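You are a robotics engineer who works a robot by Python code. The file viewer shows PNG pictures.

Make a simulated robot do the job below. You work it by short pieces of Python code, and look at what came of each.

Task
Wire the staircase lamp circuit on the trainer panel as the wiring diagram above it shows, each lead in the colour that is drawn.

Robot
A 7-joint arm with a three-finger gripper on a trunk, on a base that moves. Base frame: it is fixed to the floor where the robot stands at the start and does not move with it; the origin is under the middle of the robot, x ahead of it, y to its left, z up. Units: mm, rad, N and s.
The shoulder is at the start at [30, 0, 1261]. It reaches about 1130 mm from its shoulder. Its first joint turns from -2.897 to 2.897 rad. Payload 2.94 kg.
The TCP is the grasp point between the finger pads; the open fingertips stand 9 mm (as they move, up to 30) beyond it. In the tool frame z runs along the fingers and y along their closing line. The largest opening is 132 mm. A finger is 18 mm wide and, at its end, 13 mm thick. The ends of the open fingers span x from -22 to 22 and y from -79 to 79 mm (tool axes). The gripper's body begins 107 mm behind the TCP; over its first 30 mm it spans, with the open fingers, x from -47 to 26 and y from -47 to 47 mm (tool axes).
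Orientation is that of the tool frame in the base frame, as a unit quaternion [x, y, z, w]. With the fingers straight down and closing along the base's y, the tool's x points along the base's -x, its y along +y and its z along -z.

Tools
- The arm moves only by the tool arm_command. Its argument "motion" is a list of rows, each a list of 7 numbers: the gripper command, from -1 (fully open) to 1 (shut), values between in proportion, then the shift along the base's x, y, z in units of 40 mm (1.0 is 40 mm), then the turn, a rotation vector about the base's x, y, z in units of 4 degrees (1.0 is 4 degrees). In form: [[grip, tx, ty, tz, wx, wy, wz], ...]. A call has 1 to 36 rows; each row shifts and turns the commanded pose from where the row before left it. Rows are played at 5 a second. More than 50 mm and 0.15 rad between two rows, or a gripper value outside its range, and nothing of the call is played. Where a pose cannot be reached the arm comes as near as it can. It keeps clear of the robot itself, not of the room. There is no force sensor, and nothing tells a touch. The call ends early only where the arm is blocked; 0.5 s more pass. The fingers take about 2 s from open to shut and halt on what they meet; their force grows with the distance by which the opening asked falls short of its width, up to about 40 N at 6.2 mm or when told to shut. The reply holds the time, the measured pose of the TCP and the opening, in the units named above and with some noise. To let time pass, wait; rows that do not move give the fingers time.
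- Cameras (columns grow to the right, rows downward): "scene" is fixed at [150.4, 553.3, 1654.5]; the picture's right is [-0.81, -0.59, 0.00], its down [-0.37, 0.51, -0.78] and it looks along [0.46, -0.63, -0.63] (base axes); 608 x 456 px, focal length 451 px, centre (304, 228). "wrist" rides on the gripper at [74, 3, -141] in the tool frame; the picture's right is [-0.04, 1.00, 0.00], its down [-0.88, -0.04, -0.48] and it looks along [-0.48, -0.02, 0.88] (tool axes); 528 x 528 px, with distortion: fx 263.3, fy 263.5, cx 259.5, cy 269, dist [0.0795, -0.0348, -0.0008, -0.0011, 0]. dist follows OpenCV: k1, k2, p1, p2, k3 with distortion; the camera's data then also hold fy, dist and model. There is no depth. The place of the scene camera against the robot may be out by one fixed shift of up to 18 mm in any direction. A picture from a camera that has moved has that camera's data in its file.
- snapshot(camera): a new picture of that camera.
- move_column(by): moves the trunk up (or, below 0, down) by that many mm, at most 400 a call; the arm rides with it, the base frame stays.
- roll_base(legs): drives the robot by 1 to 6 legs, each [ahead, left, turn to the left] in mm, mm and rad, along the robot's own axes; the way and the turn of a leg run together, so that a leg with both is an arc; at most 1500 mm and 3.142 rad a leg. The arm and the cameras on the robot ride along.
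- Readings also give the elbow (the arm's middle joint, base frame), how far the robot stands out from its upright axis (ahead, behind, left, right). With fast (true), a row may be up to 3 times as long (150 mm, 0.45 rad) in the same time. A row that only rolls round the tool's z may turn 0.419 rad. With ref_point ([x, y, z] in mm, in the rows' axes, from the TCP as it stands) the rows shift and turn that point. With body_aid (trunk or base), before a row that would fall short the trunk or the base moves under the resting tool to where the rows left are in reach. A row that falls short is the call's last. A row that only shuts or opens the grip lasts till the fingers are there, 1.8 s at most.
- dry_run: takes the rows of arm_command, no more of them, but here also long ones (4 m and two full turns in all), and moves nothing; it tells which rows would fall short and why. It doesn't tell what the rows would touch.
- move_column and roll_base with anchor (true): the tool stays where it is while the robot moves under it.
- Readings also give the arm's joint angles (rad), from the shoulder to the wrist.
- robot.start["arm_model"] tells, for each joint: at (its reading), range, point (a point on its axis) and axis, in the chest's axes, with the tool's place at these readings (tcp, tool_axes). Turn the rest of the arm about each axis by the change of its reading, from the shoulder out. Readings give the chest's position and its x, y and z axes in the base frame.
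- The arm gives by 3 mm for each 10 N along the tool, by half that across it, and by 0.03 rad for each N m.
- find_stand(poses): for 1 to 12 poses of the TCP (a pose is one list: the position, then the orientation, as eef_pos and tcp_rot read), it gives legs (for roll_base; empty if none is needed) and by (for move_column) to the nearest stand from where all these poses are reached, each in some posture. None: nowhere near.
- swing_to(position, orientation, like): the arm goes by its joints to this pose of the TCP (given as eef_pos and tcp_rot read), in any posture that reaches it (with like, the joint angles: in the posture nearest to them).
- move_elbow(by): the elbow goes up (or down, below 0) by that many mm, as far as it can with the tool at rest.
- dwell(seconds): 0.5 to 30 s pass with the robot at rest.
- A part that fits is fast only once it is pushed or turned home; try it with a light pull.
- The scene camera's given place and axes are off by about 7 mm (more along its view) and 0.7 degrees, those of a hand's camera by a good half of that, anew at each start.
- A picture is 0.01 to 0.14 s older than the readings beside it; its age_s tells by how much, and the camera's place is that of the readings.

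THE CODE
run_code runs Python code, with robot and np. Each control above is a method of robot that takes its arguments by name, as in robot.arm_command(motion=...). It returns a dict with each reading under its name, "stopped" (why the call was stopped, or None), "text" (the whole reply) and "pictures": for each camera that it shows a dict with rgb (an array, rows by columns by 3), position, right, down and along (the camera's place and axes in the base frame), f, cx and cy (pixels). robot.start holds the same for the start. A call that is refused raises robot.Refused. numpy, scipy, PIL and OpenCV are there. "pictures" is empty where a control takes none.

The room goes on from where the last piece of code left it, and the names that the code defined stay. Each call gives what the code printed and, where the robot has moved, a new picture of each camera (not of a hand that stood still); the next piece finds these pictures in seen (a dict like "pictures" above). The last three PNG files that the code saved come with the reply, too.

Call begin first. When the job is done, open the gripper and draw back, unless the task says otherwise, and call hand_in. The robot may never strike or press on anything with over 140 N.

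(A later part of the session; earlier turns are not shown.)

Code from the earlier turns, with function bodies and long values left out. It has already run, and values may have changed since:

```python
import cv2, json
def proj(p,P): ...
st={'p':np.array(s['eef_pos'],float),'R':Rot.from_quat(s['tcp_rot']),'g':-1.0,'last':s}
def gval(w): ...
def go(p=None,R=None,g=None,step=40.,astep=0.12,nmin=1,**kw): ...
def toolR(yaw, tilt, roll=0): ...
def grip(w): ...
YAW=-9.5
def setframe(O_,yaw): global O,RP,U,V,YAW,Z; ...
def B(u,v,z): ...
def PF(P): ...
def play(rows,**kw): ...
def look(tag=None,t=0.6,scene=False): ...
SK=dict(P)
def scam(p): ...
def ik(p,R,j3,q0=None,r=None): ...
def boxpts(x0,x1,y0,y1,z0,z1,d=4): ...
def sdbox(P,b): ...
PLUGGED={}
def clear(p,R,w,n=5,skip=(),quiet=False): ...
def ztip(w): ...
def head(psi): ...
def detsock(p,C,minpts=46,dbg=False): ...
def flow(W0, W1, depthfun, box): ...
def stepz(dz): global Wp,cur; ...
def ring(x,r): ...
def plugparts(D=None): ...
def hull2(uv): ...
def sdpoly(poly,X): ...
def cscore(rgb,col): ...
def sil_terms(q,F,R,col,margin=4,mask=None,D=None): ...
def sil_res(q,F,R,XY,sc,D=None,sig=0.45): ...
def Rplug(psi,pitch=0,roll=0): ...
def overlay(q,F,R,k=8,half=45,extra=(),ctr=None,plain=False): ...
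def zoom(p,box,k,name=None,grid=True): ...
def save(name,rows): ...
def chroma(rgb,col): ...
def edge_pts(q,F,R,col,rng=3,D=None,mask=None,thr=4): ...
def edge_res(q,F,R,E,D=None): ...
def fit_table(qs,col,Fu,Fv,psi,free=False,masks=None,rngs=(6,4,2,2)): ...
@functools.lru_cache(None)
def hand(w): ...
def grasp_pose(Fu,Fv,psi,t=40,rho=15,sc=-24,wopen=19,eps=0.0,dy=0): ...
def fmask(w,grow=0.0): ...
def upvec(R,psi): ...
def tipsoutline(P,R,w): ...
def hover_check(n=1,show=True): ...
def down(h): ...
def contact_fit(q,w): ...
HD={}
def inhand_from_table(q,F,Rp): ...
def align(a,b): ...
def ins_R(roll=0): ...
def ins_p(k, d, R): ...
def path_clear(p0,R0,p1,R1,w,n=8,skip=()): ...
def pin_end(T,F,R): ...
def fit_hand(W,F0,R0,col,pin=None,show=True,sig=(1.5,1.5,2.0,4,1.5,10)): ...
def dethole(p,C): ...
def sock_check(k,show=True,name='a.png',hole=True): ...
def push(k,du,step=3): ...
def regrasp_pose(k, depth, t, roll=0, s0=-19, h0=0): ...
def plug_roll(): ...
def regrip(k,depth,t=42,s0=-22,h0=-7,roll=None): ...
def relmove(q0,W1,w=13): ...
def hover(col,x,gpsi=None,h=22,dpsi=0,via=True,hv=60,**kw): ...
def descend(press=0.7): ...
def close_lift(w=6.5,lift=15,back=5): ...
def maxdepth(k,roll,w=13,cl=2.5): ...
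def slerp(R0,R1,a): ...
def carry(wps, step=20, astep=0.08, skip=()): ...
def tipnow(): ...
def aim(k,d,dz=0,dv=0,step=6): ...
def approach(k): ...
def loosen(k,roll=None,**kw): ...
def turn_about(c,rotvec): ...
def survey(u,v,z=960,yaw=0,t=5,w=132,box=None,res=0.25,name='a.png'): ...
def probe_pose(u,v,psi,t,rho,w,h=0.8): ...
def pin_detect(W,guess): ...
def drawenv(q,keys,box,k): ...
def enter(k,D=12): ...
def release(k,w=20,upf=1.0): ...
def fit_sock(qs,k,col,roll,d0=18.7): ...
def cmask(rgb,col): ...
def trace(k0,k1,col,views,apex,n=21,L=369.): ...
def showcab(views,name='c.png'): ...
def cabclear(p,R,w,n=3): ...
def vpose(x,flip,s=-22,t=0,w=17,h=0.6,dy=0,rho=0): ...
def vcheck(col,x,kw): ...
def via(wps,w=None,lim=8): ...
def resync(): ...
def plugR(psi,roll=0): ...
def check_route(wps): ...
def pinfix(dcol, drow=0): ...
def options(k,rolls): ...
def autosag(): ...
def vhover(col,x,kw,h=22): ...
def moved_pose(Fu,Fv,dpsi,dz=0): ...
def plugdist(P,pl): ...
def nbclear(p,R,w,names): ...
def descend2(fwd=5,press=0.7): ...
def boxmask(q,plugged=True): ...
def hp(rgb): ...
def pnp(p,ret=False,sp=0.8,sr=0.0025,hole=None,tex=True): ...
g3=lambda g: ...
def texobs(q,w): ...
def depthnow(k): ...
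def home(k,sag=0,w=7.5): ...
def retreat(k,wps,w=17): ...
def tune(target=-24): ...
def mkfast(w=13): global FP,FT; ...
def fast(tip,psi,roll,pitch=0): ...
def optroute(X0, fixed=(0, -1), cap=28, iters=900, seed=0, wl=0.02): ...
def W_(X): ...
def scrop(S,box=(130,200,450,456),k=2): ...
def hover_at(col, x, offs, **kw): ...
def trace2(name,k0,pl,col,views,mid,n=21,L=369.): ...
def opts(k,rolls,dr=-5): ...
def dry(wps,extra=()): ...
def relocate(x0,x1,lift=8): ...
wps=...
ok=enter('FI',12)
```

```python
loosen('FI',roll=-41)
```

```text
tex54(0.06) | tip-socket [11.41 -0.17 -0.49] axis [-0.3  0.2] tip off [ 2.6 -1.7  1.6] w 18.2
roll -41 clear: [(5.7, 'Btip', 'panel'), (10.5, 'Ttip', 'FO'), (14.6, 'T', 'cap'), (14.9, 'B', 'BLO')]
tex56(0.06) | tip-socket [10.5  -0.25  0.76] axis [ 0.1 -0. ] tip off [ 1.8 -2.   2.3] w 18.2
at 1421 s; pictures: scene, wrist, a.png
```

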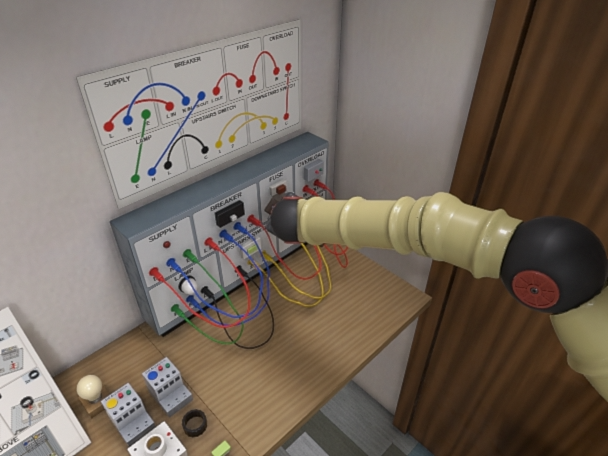

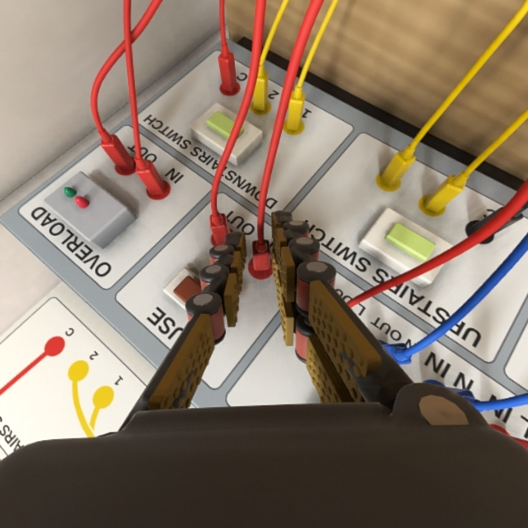

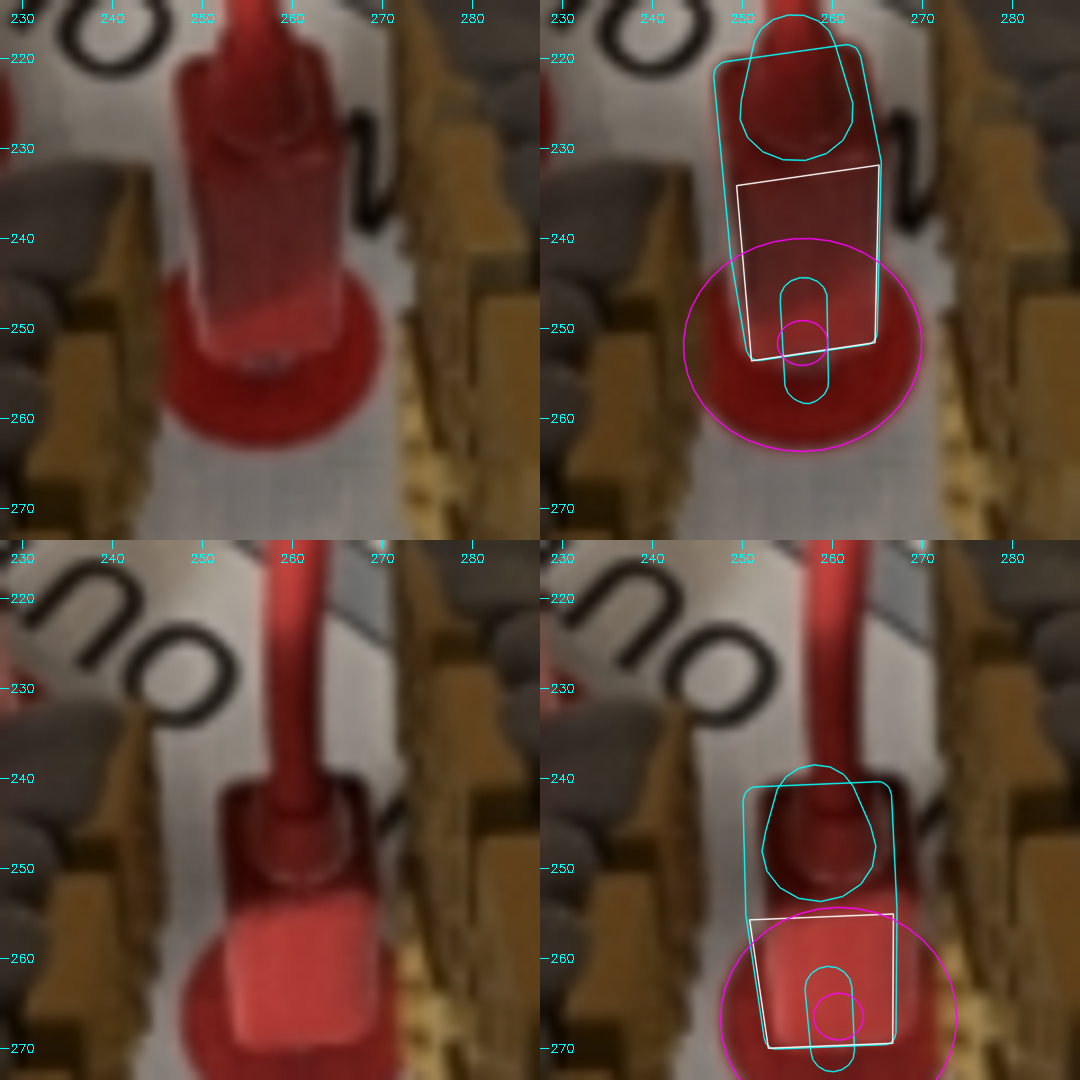

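```python
print(home('FI',sag=0.5))
```

```text
tex59(0.05) | tip-socket [10.65  0.04  0.08] axis [-0.4 -0.3] tip off [ 1.9 -1.9  2.5] w 11.9
tex57(0.06) | tip-socket [17.47  0.08 -0.04] axis [-0.7 -0.7] tip off [-3.2 -1.9  2.4] w 11.9
push log (asked, moved) [(3.0, 0.8), (6.0, 2.7), (8.0, 5.9), (10.0, 6.8), (12.0, 6.9)] depth 10.7 -> 17.5 pull moved 0.05 after 0.04 ['tex59(0.06)']
True
at 1434 s; pictures: scene, wrist, b.png
```

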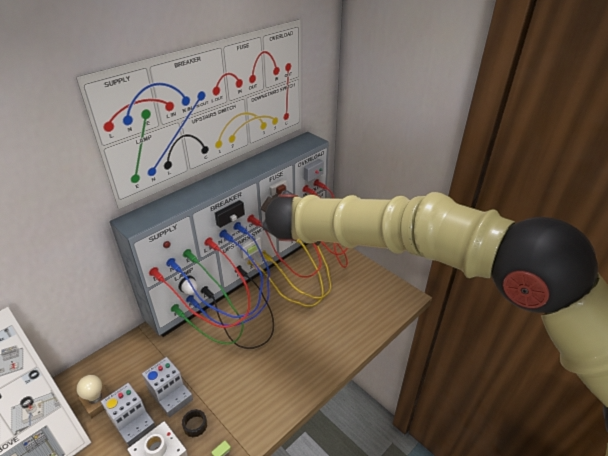

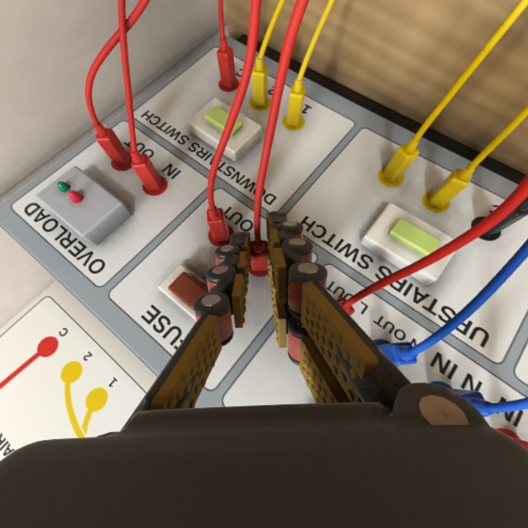

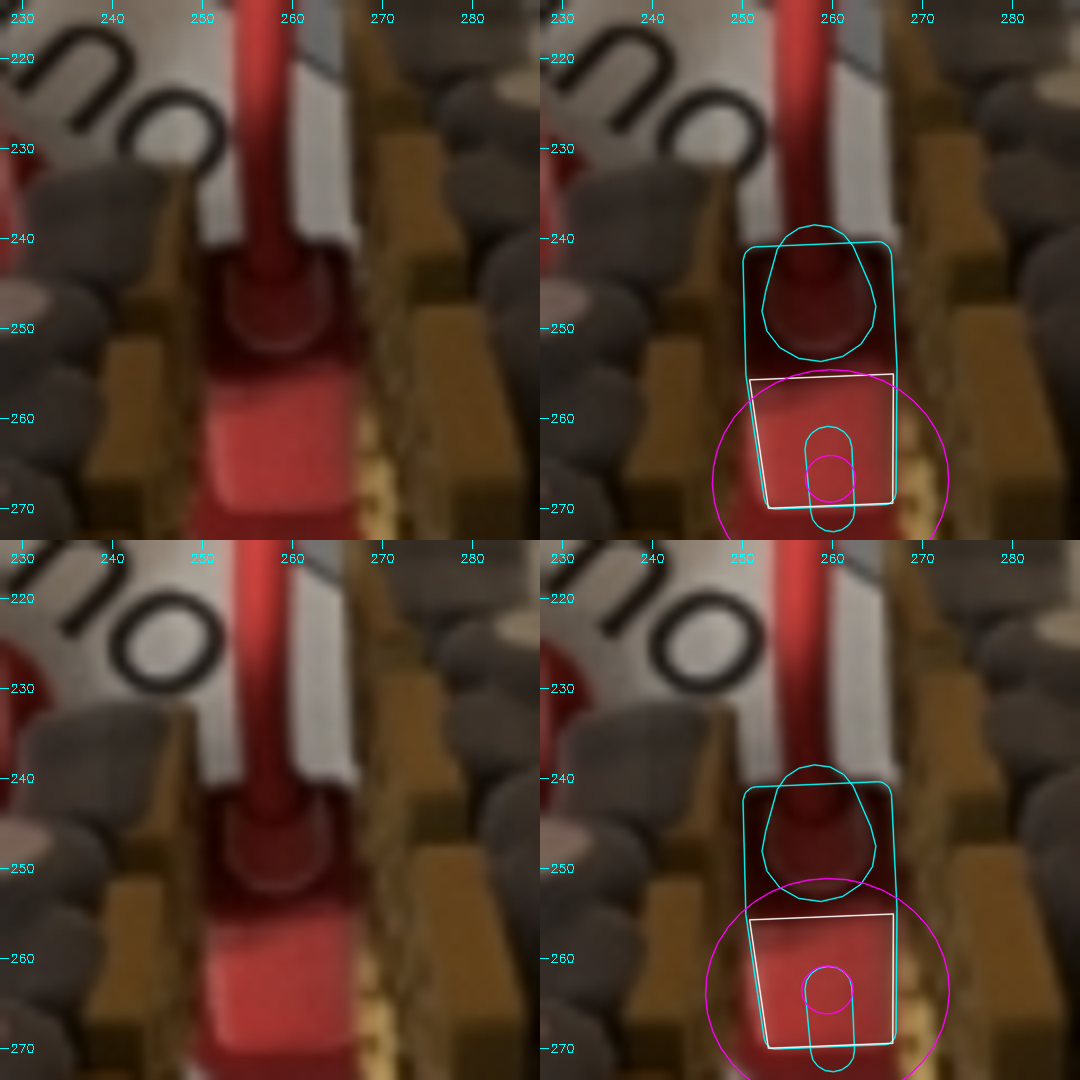

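```python
rows=retreat('FI',[(-14,8,9),(-45,24,34),(-100,35,65)],w=19)
grip(19); play(rows)
print(PLUGGED)
```

```text
(-14, 8, 9) 7.8 (19, 'Ttip', 'FO-OI')
(-45, 24, 34) 10.2 (37, 'Ttip', 'FO-OI(2)')
(-100, 35, 65) 26.5 (71, 'Btip', 'LN-BNO')
{'DC': 'red', 'OO': 'red', 'LN': 'blue', 'BNO': 'blue', 'U1': 'yellow', 'D1': 'yellow', 'U2': 'yellow', 'D2': 'yellow', 'UC': 'black', 'LL': 'black', 'SE': 'green', 'LE': 'green', 'BNI': 'blue', 'SN': 'blue', 'BLI': 'red', 'SL': 'red', 'FO': 'red', 'OI': 'red', 'BLO': 'red', 'FI': 'red'}
at 1437 s; pictures: scene, wrist
```

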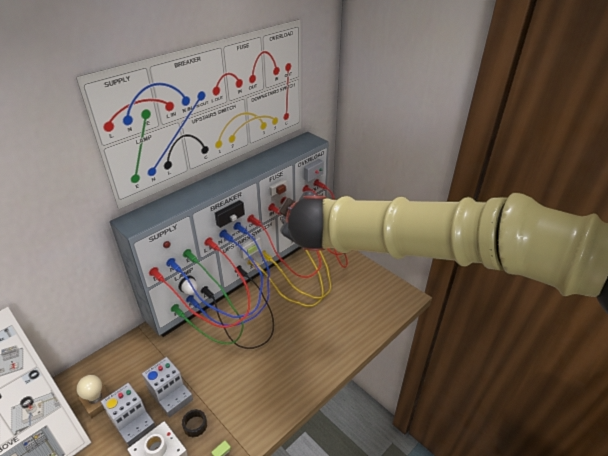

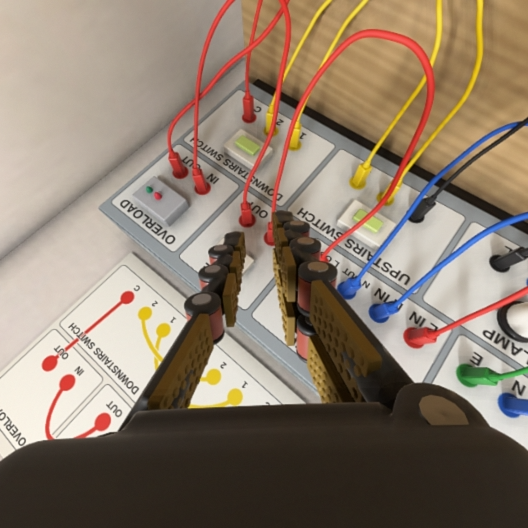

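```python
via([((-165,-60,1085),toolR(YAW,25,-10))],19)
QS=[]
for v,yaw in ((-150,0),(-50,0),(60,0),(190,0)):
    p,R=B(-135,v,1060),toolR(YAW+yaw,22)
    c=path_clear(st['p'],st['R'],p,R,132); cc=min(cabclear(st['p']+(p-st['p'])*a,R,132,1)[0] for a in (0.25,0.5,0.75,1)); print(v,min(c),cc); assert min(c)>20 and cc[0]>25
    go(p,R,gval(132)); W=look(t=1.0); q,n=pnp(W,True); print(n); QS.append(q)
save('a.png',[[np.ascontiguousarray(q['rgb'][::-1,::-1]) for q in QS[3:1:-1]],[np.ascontiguousarray(q['rgb'][::-1,::-1]) for q in QS[1::-1]]])
```

```text
via [82.0]
-150 86.9 (80, 'Btip', 'FO-OI(2)')
['tex18(0.06)']
-50 86.9 (81, 'Ttip', 'FO-OI(2)')
['tex23(0.06)']
60 83.9 (76, 'Btip', 'SL-BLI')
['tex20(0.06)']
190 86.9 (74, 'Btip', 'SE-LE')
['tex14(0.06)']
at 1450 s; pictures: scene, wrist, a.png
```

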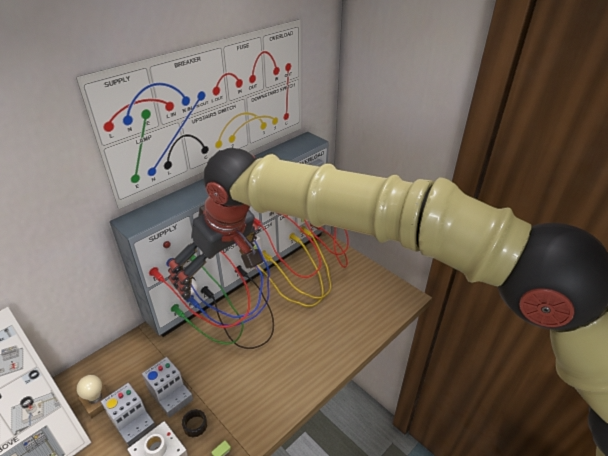

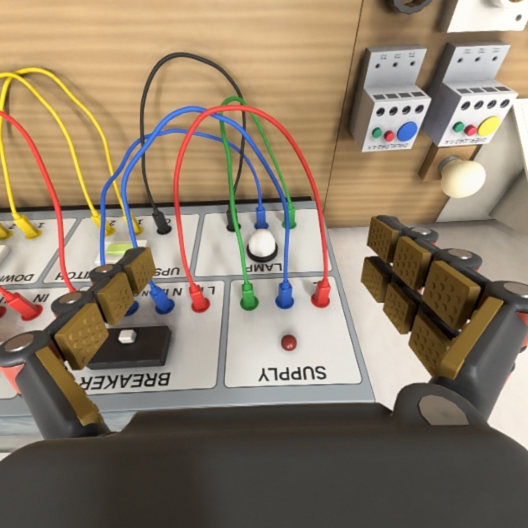

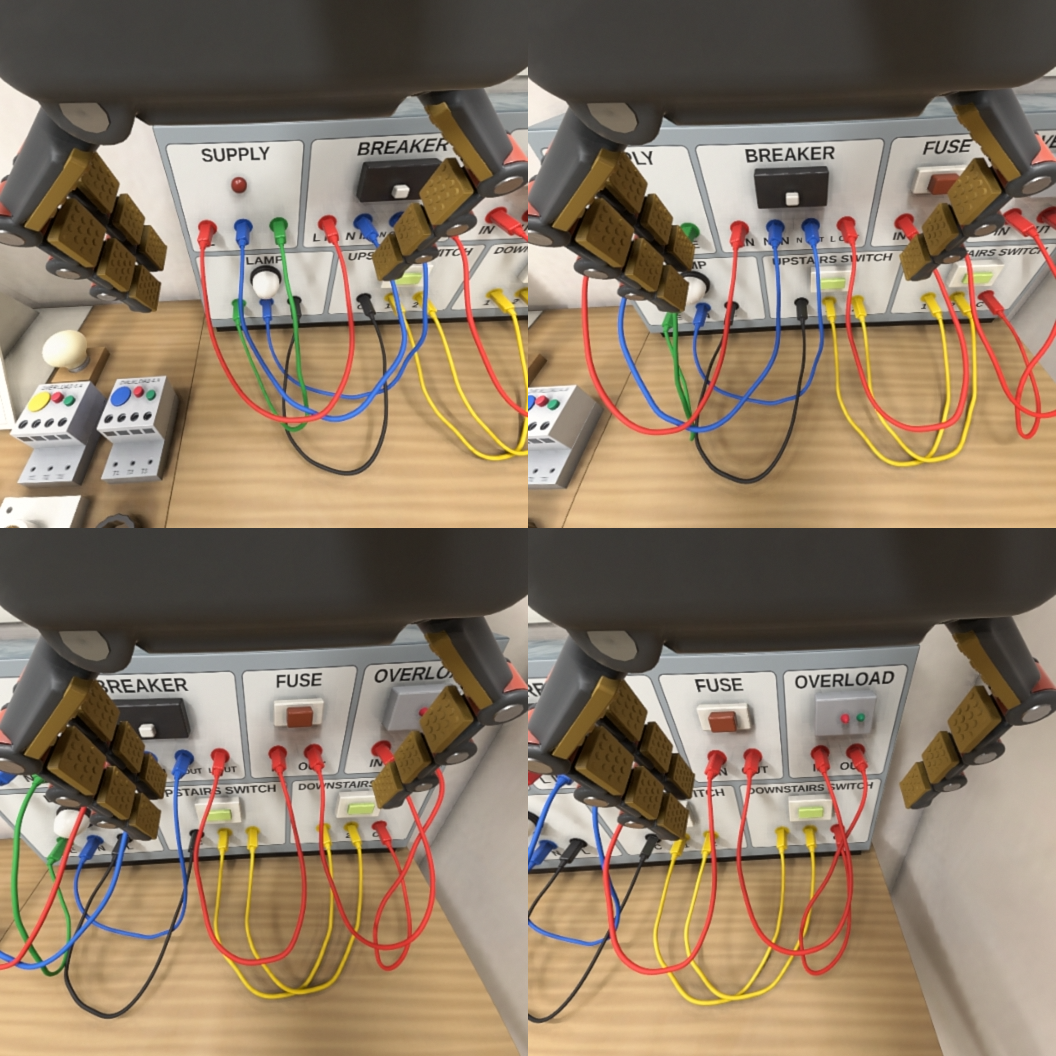

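```python
def vis(q,k):
    uv=proj(q,np.array([SK[k],SK[k]-U*36])); m=fmask(q['r']['grip_width'])
    return all(15<a<513 and 15<b<513 and m[int(b)-6:int(b)+7,int(a)-6:int(a)+7].all() for a,b in uv)
tiles=[]; RES={}
for k in SK:
    qs=[q for q in QS if vis(q,k)]
    best=None
    for ro in (-60,-30,0,30):
        try:
            x_,F_,R_=fit_sock(qs,k,PLUGGED[k],ro)
            T=[edge_pts(q,F_,R_,PLUGGED[k],2,mask=fmask(131)) for q in qs]; res=np.concatenate([edge_res(q,F_,R_,t) for q,t in zip(qs,T) if len(t)])
            sc=np.mean(np.minimum(np.abs(res),1.2))
            if best is None or sc<best[0]: best=(sc,x_,F_,R_,len(res))
        except Exception as ex: pass
    if best is None: print(k,'no fit',len(qs)); continue
    RES[k]=best; print(k,len(qs),'depth %.1f roll %.0f'%tuple(best[1][:2]),round(best[0],2),best[4])
    # most oblique view
    q=min(qs,key=lambda q:abs(((SK[k]-q['position'])/np.linalg.norm(SK[k]-q['position']))@U)+np.linalg.norm(SK[k]-q['position'])/700)
    c=proj(q,np.array([SK[k]-U*14]))[0]; h=26
    im=cv2.getRectSubPix(np.ascontiguousarray(q['rgb']),(2*h,2*h),(float(c[0]),float(c[1]))); im=np.ascontiguousarray(cv2.resize(im,None,fx=5,fy=5,interpolation=cv2.INTER_CUBIC)[::-1,::-1])
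    cv2.putText(im,k,(4,18),cv2.FONT_HERSHEY_SIMPLEX,0.6,(0,0,255),2); tiles.append(im)
while len(tiles)%5: tiles.append(np.zeros_like(tiles[0]))
save('b.png',[tiles[i:i+5] for i in range(0,len(tiles),5)])
```

```text
SL 1 depth 18.4 roll -1 0.22 25
SN 1 depth 19.0 roll -13 0.2 23
SE 1 depth 21.7 roll -2 0.26 24
BLI 2 depth 17.9 roll -15 0.28 56
BNI 1 depth 19.1 roll -55 0.28 28
BNO 2 depth 18.9 roll 45 0.27 62
BLO 2 depth 18.4 roll -73 0.23 50
FI 2 depth 18.2 roll 49 0.17 52
FO 2 depth 17.8 roll -44 0.26 54
OI 1 depth 18.4 roll 45 0.28 27
OO 1 depth 18.4 roll 55 0.45 31
LE 2 depth 6.7 roll -61 0.34 47
LN 3 depth 18.8 roll -4 0.2 93
LL 3 depth 17.7 roll 22 0.19 91
UC 3 depth 18.3 roll 39 0.17 77
U1 3 depth 17.4 roll -4 0.36 84
U2 4 depth 18.7 roll 21 0.28 108
D1 3 depth 18.7 roll -17 0.43 81
D2 3 depth 20.0 roll -25 0.44 94
DC 3 depth 18.0 roll -16 0.21 83
at 1450 s; pictures: b.png
```

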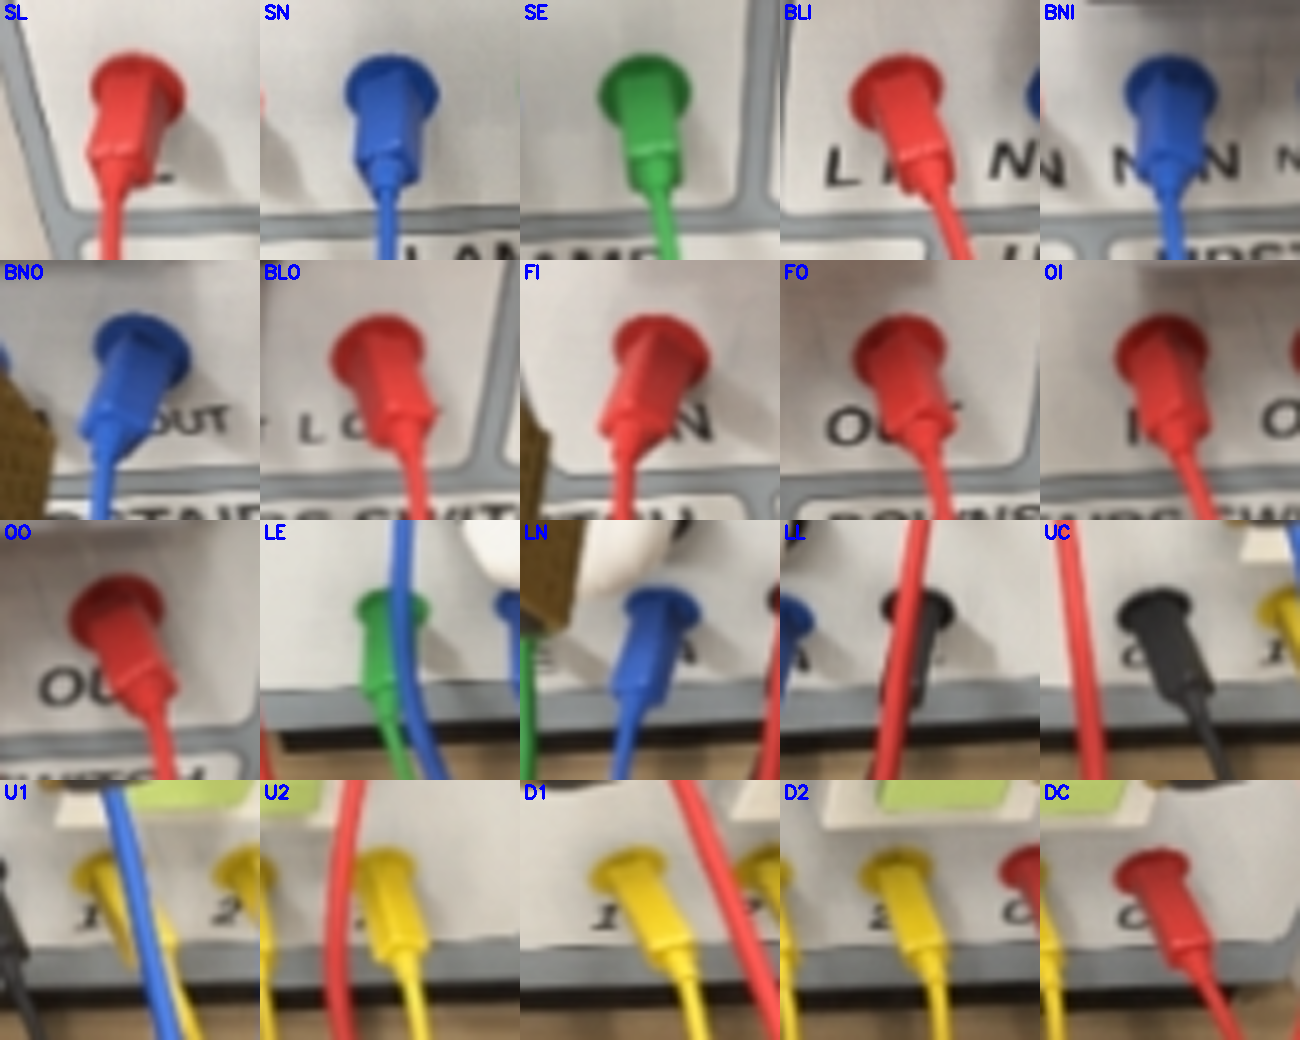

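```python
Q2=[]
for (u,v,z),yaw,t in (((-150,275,1030),-15,16),((-165,300,990),-28,22)):
    p,R=B(u,v,z),toolR(YAW+yaw,t)
    c=path_clear(st['p'],st['R'],p,R,132); cc=min(cabclear(st['p']+(p-st['p'])*a,slerp(st['R'],R,a),132,1)[0] for a in (0.25,0.5,0.75,1)); print(v,min(c),cc)
    if min(c)>20 and cc[0]>22:
        go(p,R,gval(132)); W=look(t=1.0); q,n=pnp(W,True); print(n); Q2.append(q)
ims=[]
for k in ('LE','SE'):
    qs=[q for q in Q2 if vis(q,k)]
    for ro in (-30,0,30):
        if qs: x_,F_,R_=fit_sock(qs,k,'green',ro); print(k,len(qs),x_)
x_,F_,R_=fit_sock([q for q in Q2 if vis(q,'LE')],'LE','green',0)
save('b.png',[overlay(q,F_,R_,8,36,plain=True) for q in Q2])
```

```text
275 83.4 (69, 'Ttip', 'SE-LE')
Traceback (most recent call last):
  File "code265", line 6, in <module>
    go(p,R,gval(132)); W=look(t=1.0); q,n=pnp(W,True); print(n); Q2.append(q)
                                          ~~~^^^^^^^^
  File "code127", line 33, in pnp
    X,uv=texobs(q1,p['r']['grip_width'])
         ~~~~~~^^^^^^^^^^^^^^^^^^^^^^^^^
  File "code129", line 3, in texobs
    Pp=PF(X.reshape(-1,3)).reshape(528,528,3); mx=((TV0-Pp[...,1])/RES).astype(np.float32); my=((TZ0-Pp[...,2])/RES).astype(np.float32)
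                                                   ~~~~~~~~~~~~~~~^~~~
TypeError: unsupported operand type(s) for /: 'float' and 'dict'
at 1452 s; pictures: scene, wrist
```

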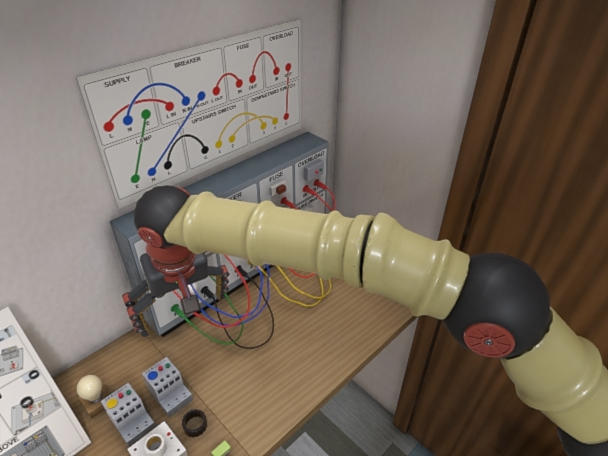

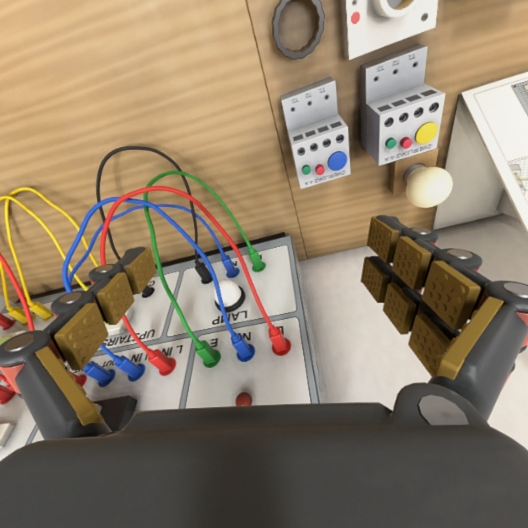

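```python
RES=0.25; Q2=[]
W=look(t=0.5); q,n=pnp(W,True); print(n); Q2.append(q)
p,R=B(-140,300,985),toolR(YAW-28,20)
c=path_clear(st['p'],st['R'],p,R,132); cc=min(cabclear(st['p']+(p-st['p'])*a,slerp(st['R'],R,a),132,1)[0] for a in (0.25,0.5,0.75,1)); print(min(c),cc)
if min(c)>30 and cc[0]>25:
    go(p,R,gval(132)); W=look(t=1.0); q,n=pnp(W,True); print(n); Q2.append(q)
for k,col in (('LE','green'),('SE','green'),('LN','blue')):
    qs=[q for q in Q2 if vis(q,k)]
    for ro in (-30,0,30):
        if qs: x_,F_,R_=fit_sock(qs,k,col,ro); print(k,len(qs),x_)
x_,F_,R_=fit_sock([q for q in Q2 if vis(q,'LE')],'LE','green',0)
save('b.png',[overlay(q,F_,R_,8,36,plain=True) for q in Q2])
```

```text
['tex7(0.04)']
94.7 (44, 'Ttip', 'SL-BLI')
['tex11(0.08)']
LE 2 [ 19.083 -28.641  -0.117  -1.135]
LE 2 [ 19.076 -28.347  -0.126  -1.142]
LE 2 [19.404 61.287  0.015 -0.812]
SE 2 [18.857 -5.757 -0.027 -0.4  ]
SE 2 [18.825 -3.945 -0.059 -0.441]
SE 2 [12.496 41.616 -2.534 -1.666]
LN 2 [ 18.244 -27.362   0.739  -1.783]
LN 2 [ 18.534 -26.868   0.748  -1.721]
LN 2 [18.552 62.985  0.845 -1.491]
at 1455 s; pictures: scene, wrist, b.png
```

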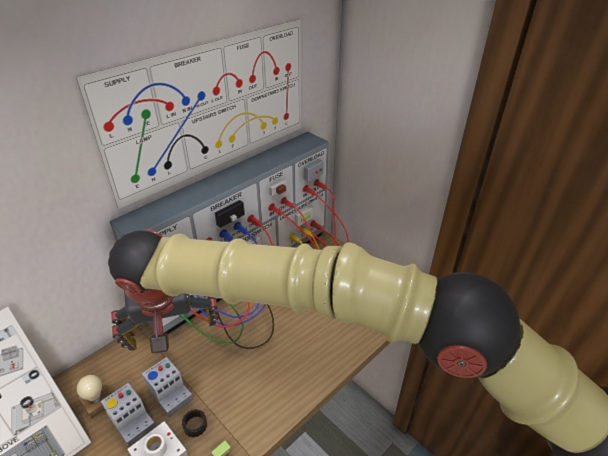

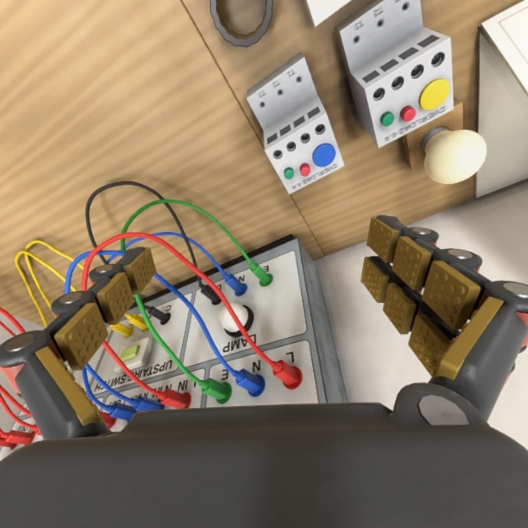

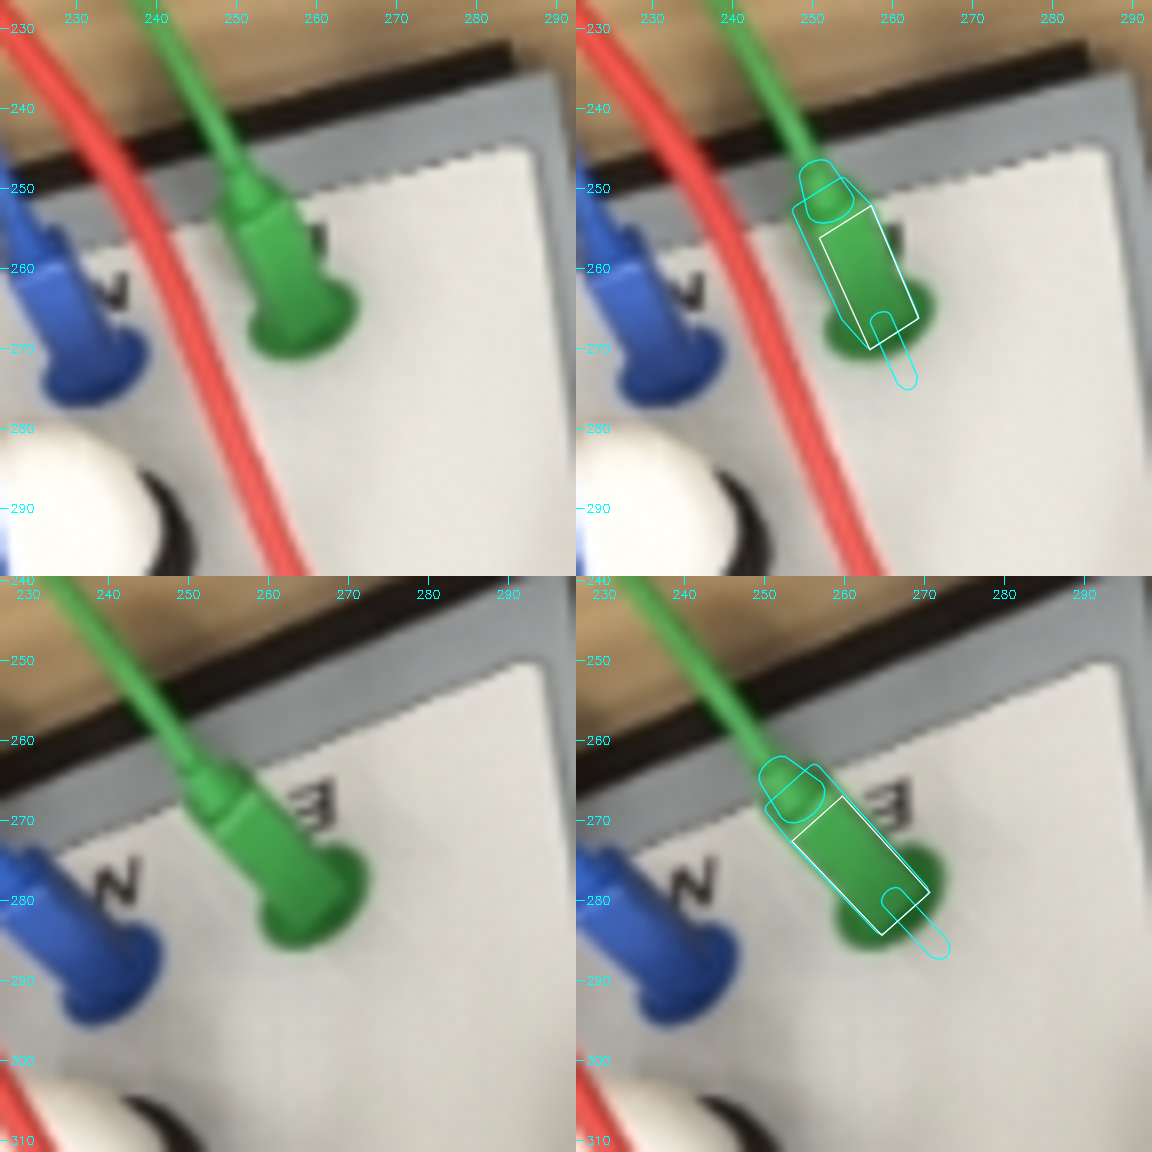

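```python
via([((-230,260,1080),toolR(YAW-15,30)),((-270,20,1200),toolR(YAW,55))],132)
W=look(t=1.0); q=pnp(W)
def front(q,u,v0,v1,z0,z1,res=0.45):
    vv,zz=np.meshgrid(np.arange(v1,v0,-res),np.arange(z1,z0,-res))
    P=B(u,0,0)+vv.reshape(-1,1)*V+zz.reshape(-1,1)*Z; uv=proj(q,P).astype(np.float32).reshape(*vv.shape,2)
    return cv2.remap(np.ascontiguousarray(q['rgb']),uv[...,0],uv[...,1],cv2.INTER_CUBIC)
save('a.png',[[cv2.resize(np.ascontiguousarray(q['rgb'][::-1,::-1]),None,fx=2.4,fy=2.4,interpolation=cv2.INTER_CUBIC)]])
via([((-400,-60,1150),toolR(YAW,45))],132)
W2=look(t=1.0,scene=True); S0=robot.start['pictures']['scene']; S1=W2['S']
bx=(0,0,440,456)
save('b.png',[[scrop(S0,bx,2),scrop(S1,bx,2)]])
print(st['last']['grip_width'],PF(st['p']))
```

```text
via [94.7, 176.5]
via [179.0]
132.0 [-400.  -60. 1150.]
at 1461 s; pictures: scene, wrist, a.png, b.png
```

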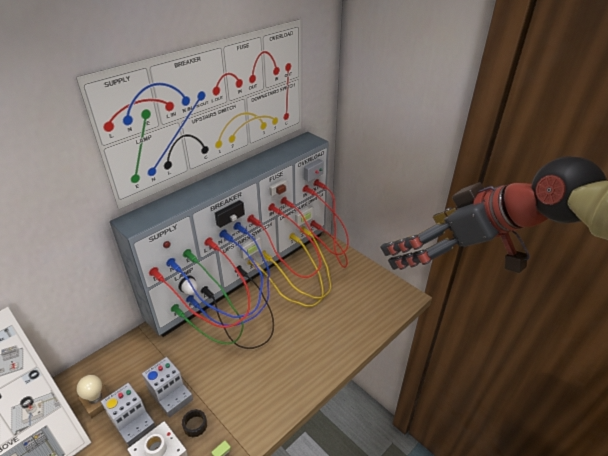

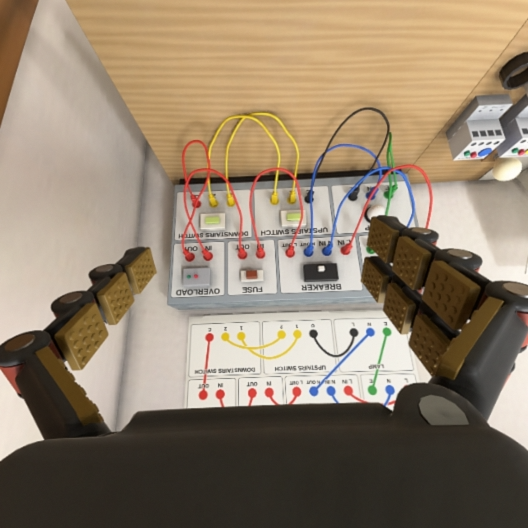

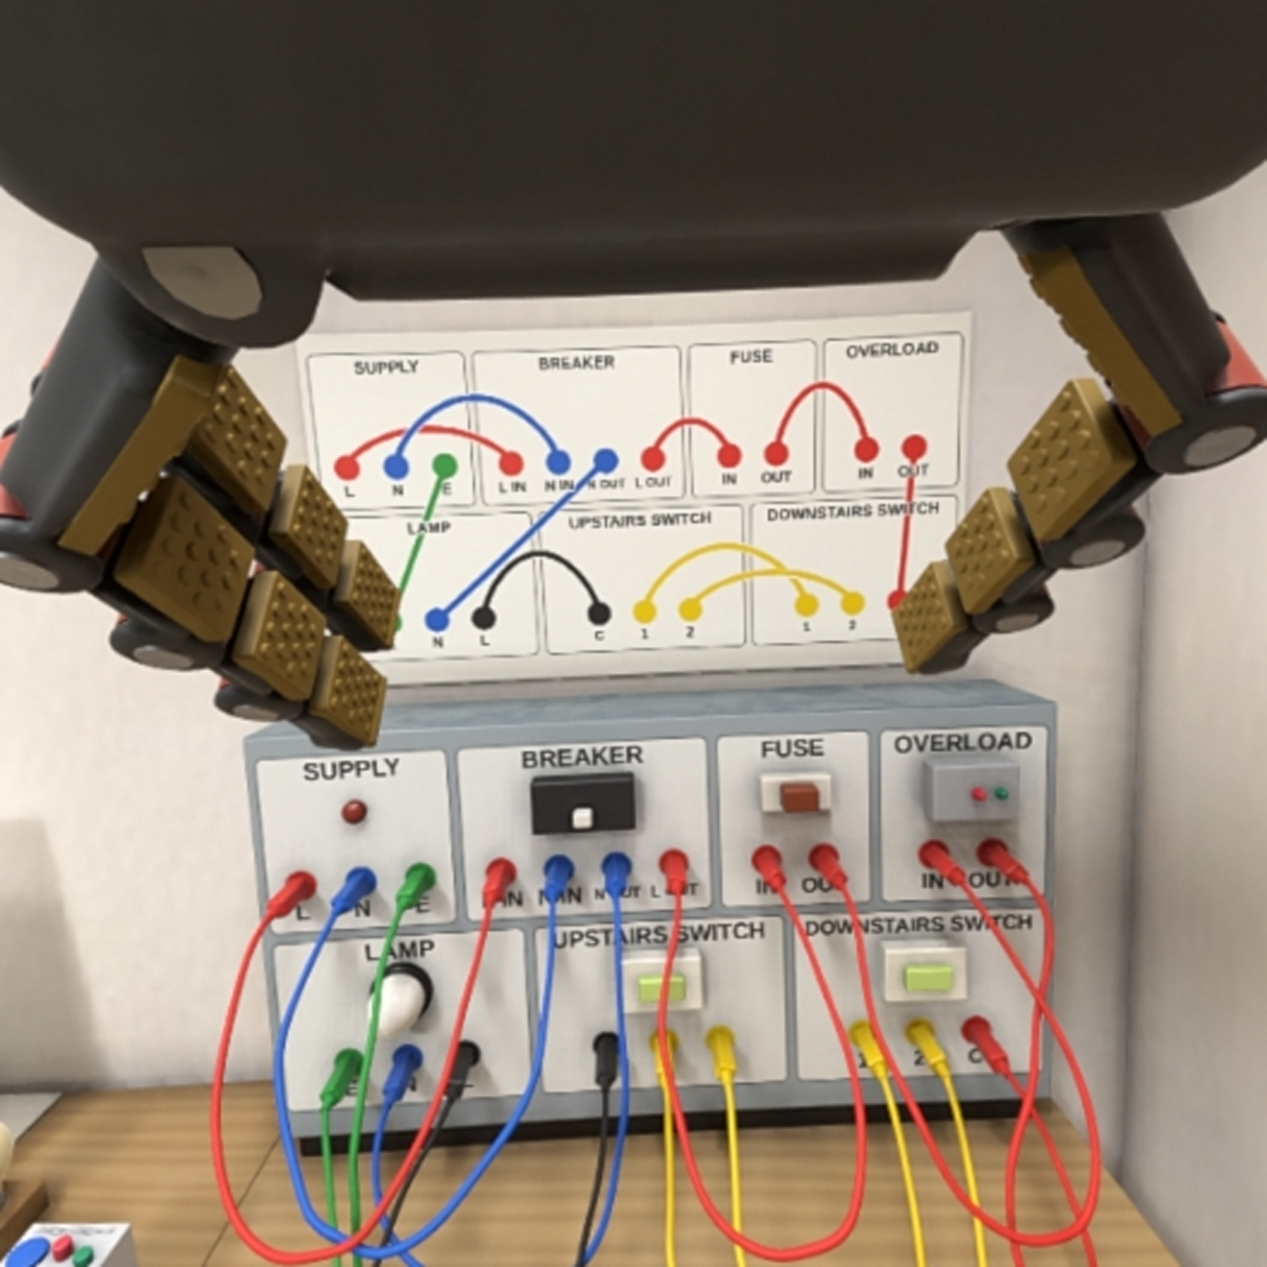

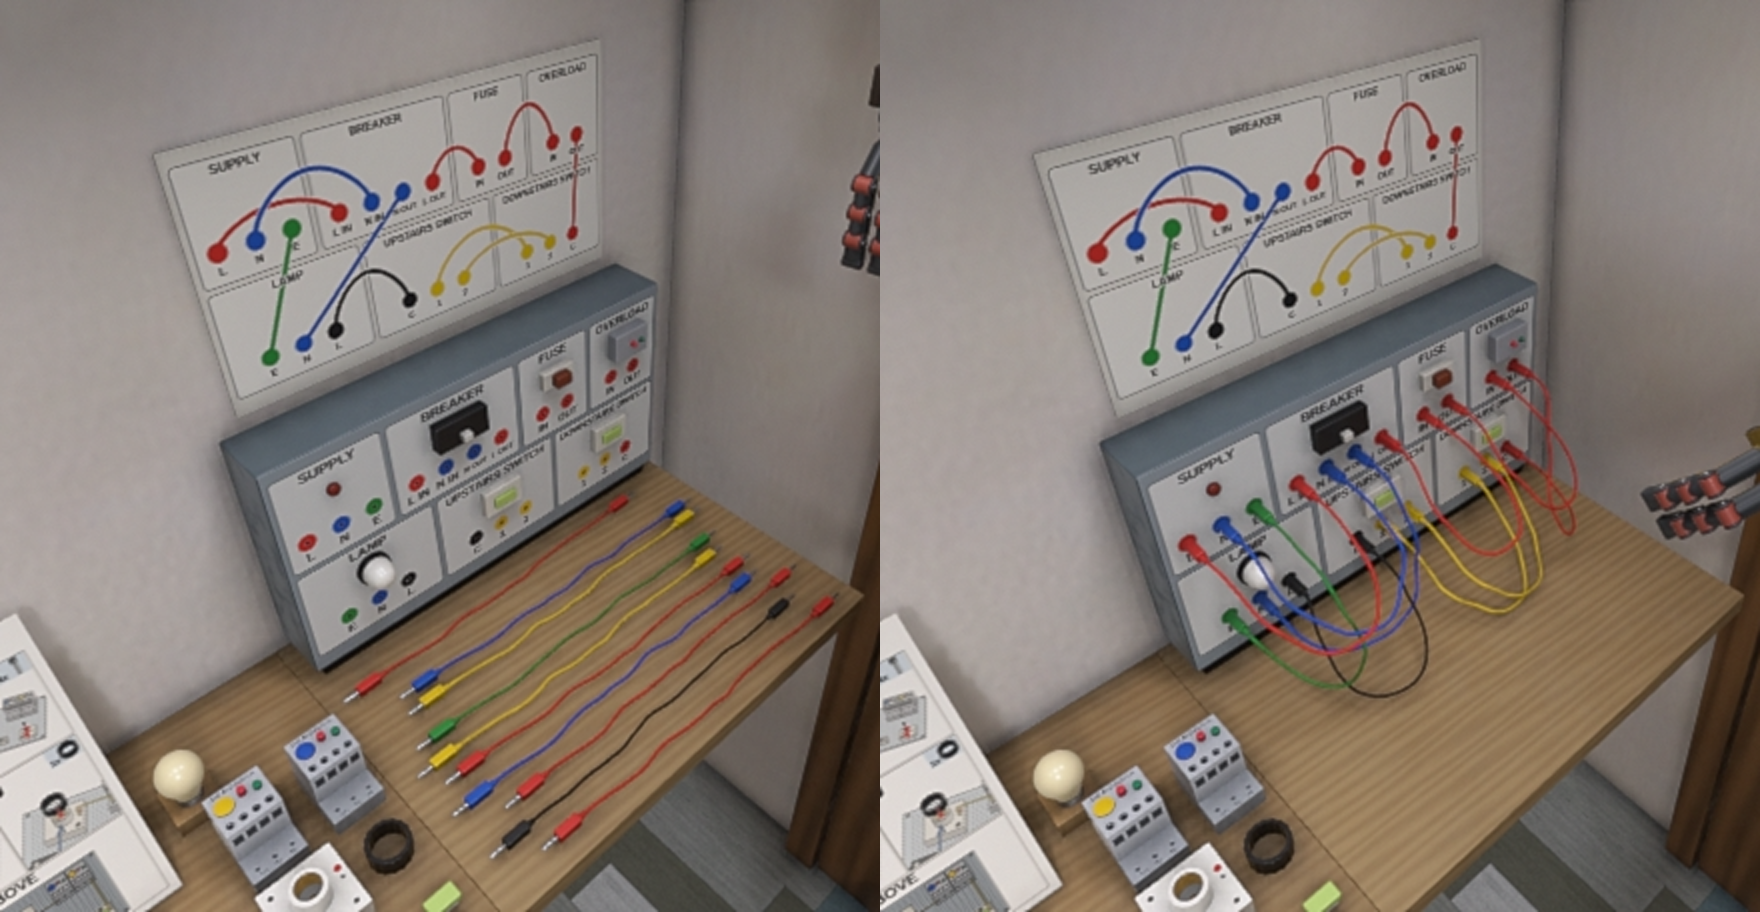

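Request:
hand_in()

```text
Handed in.
```

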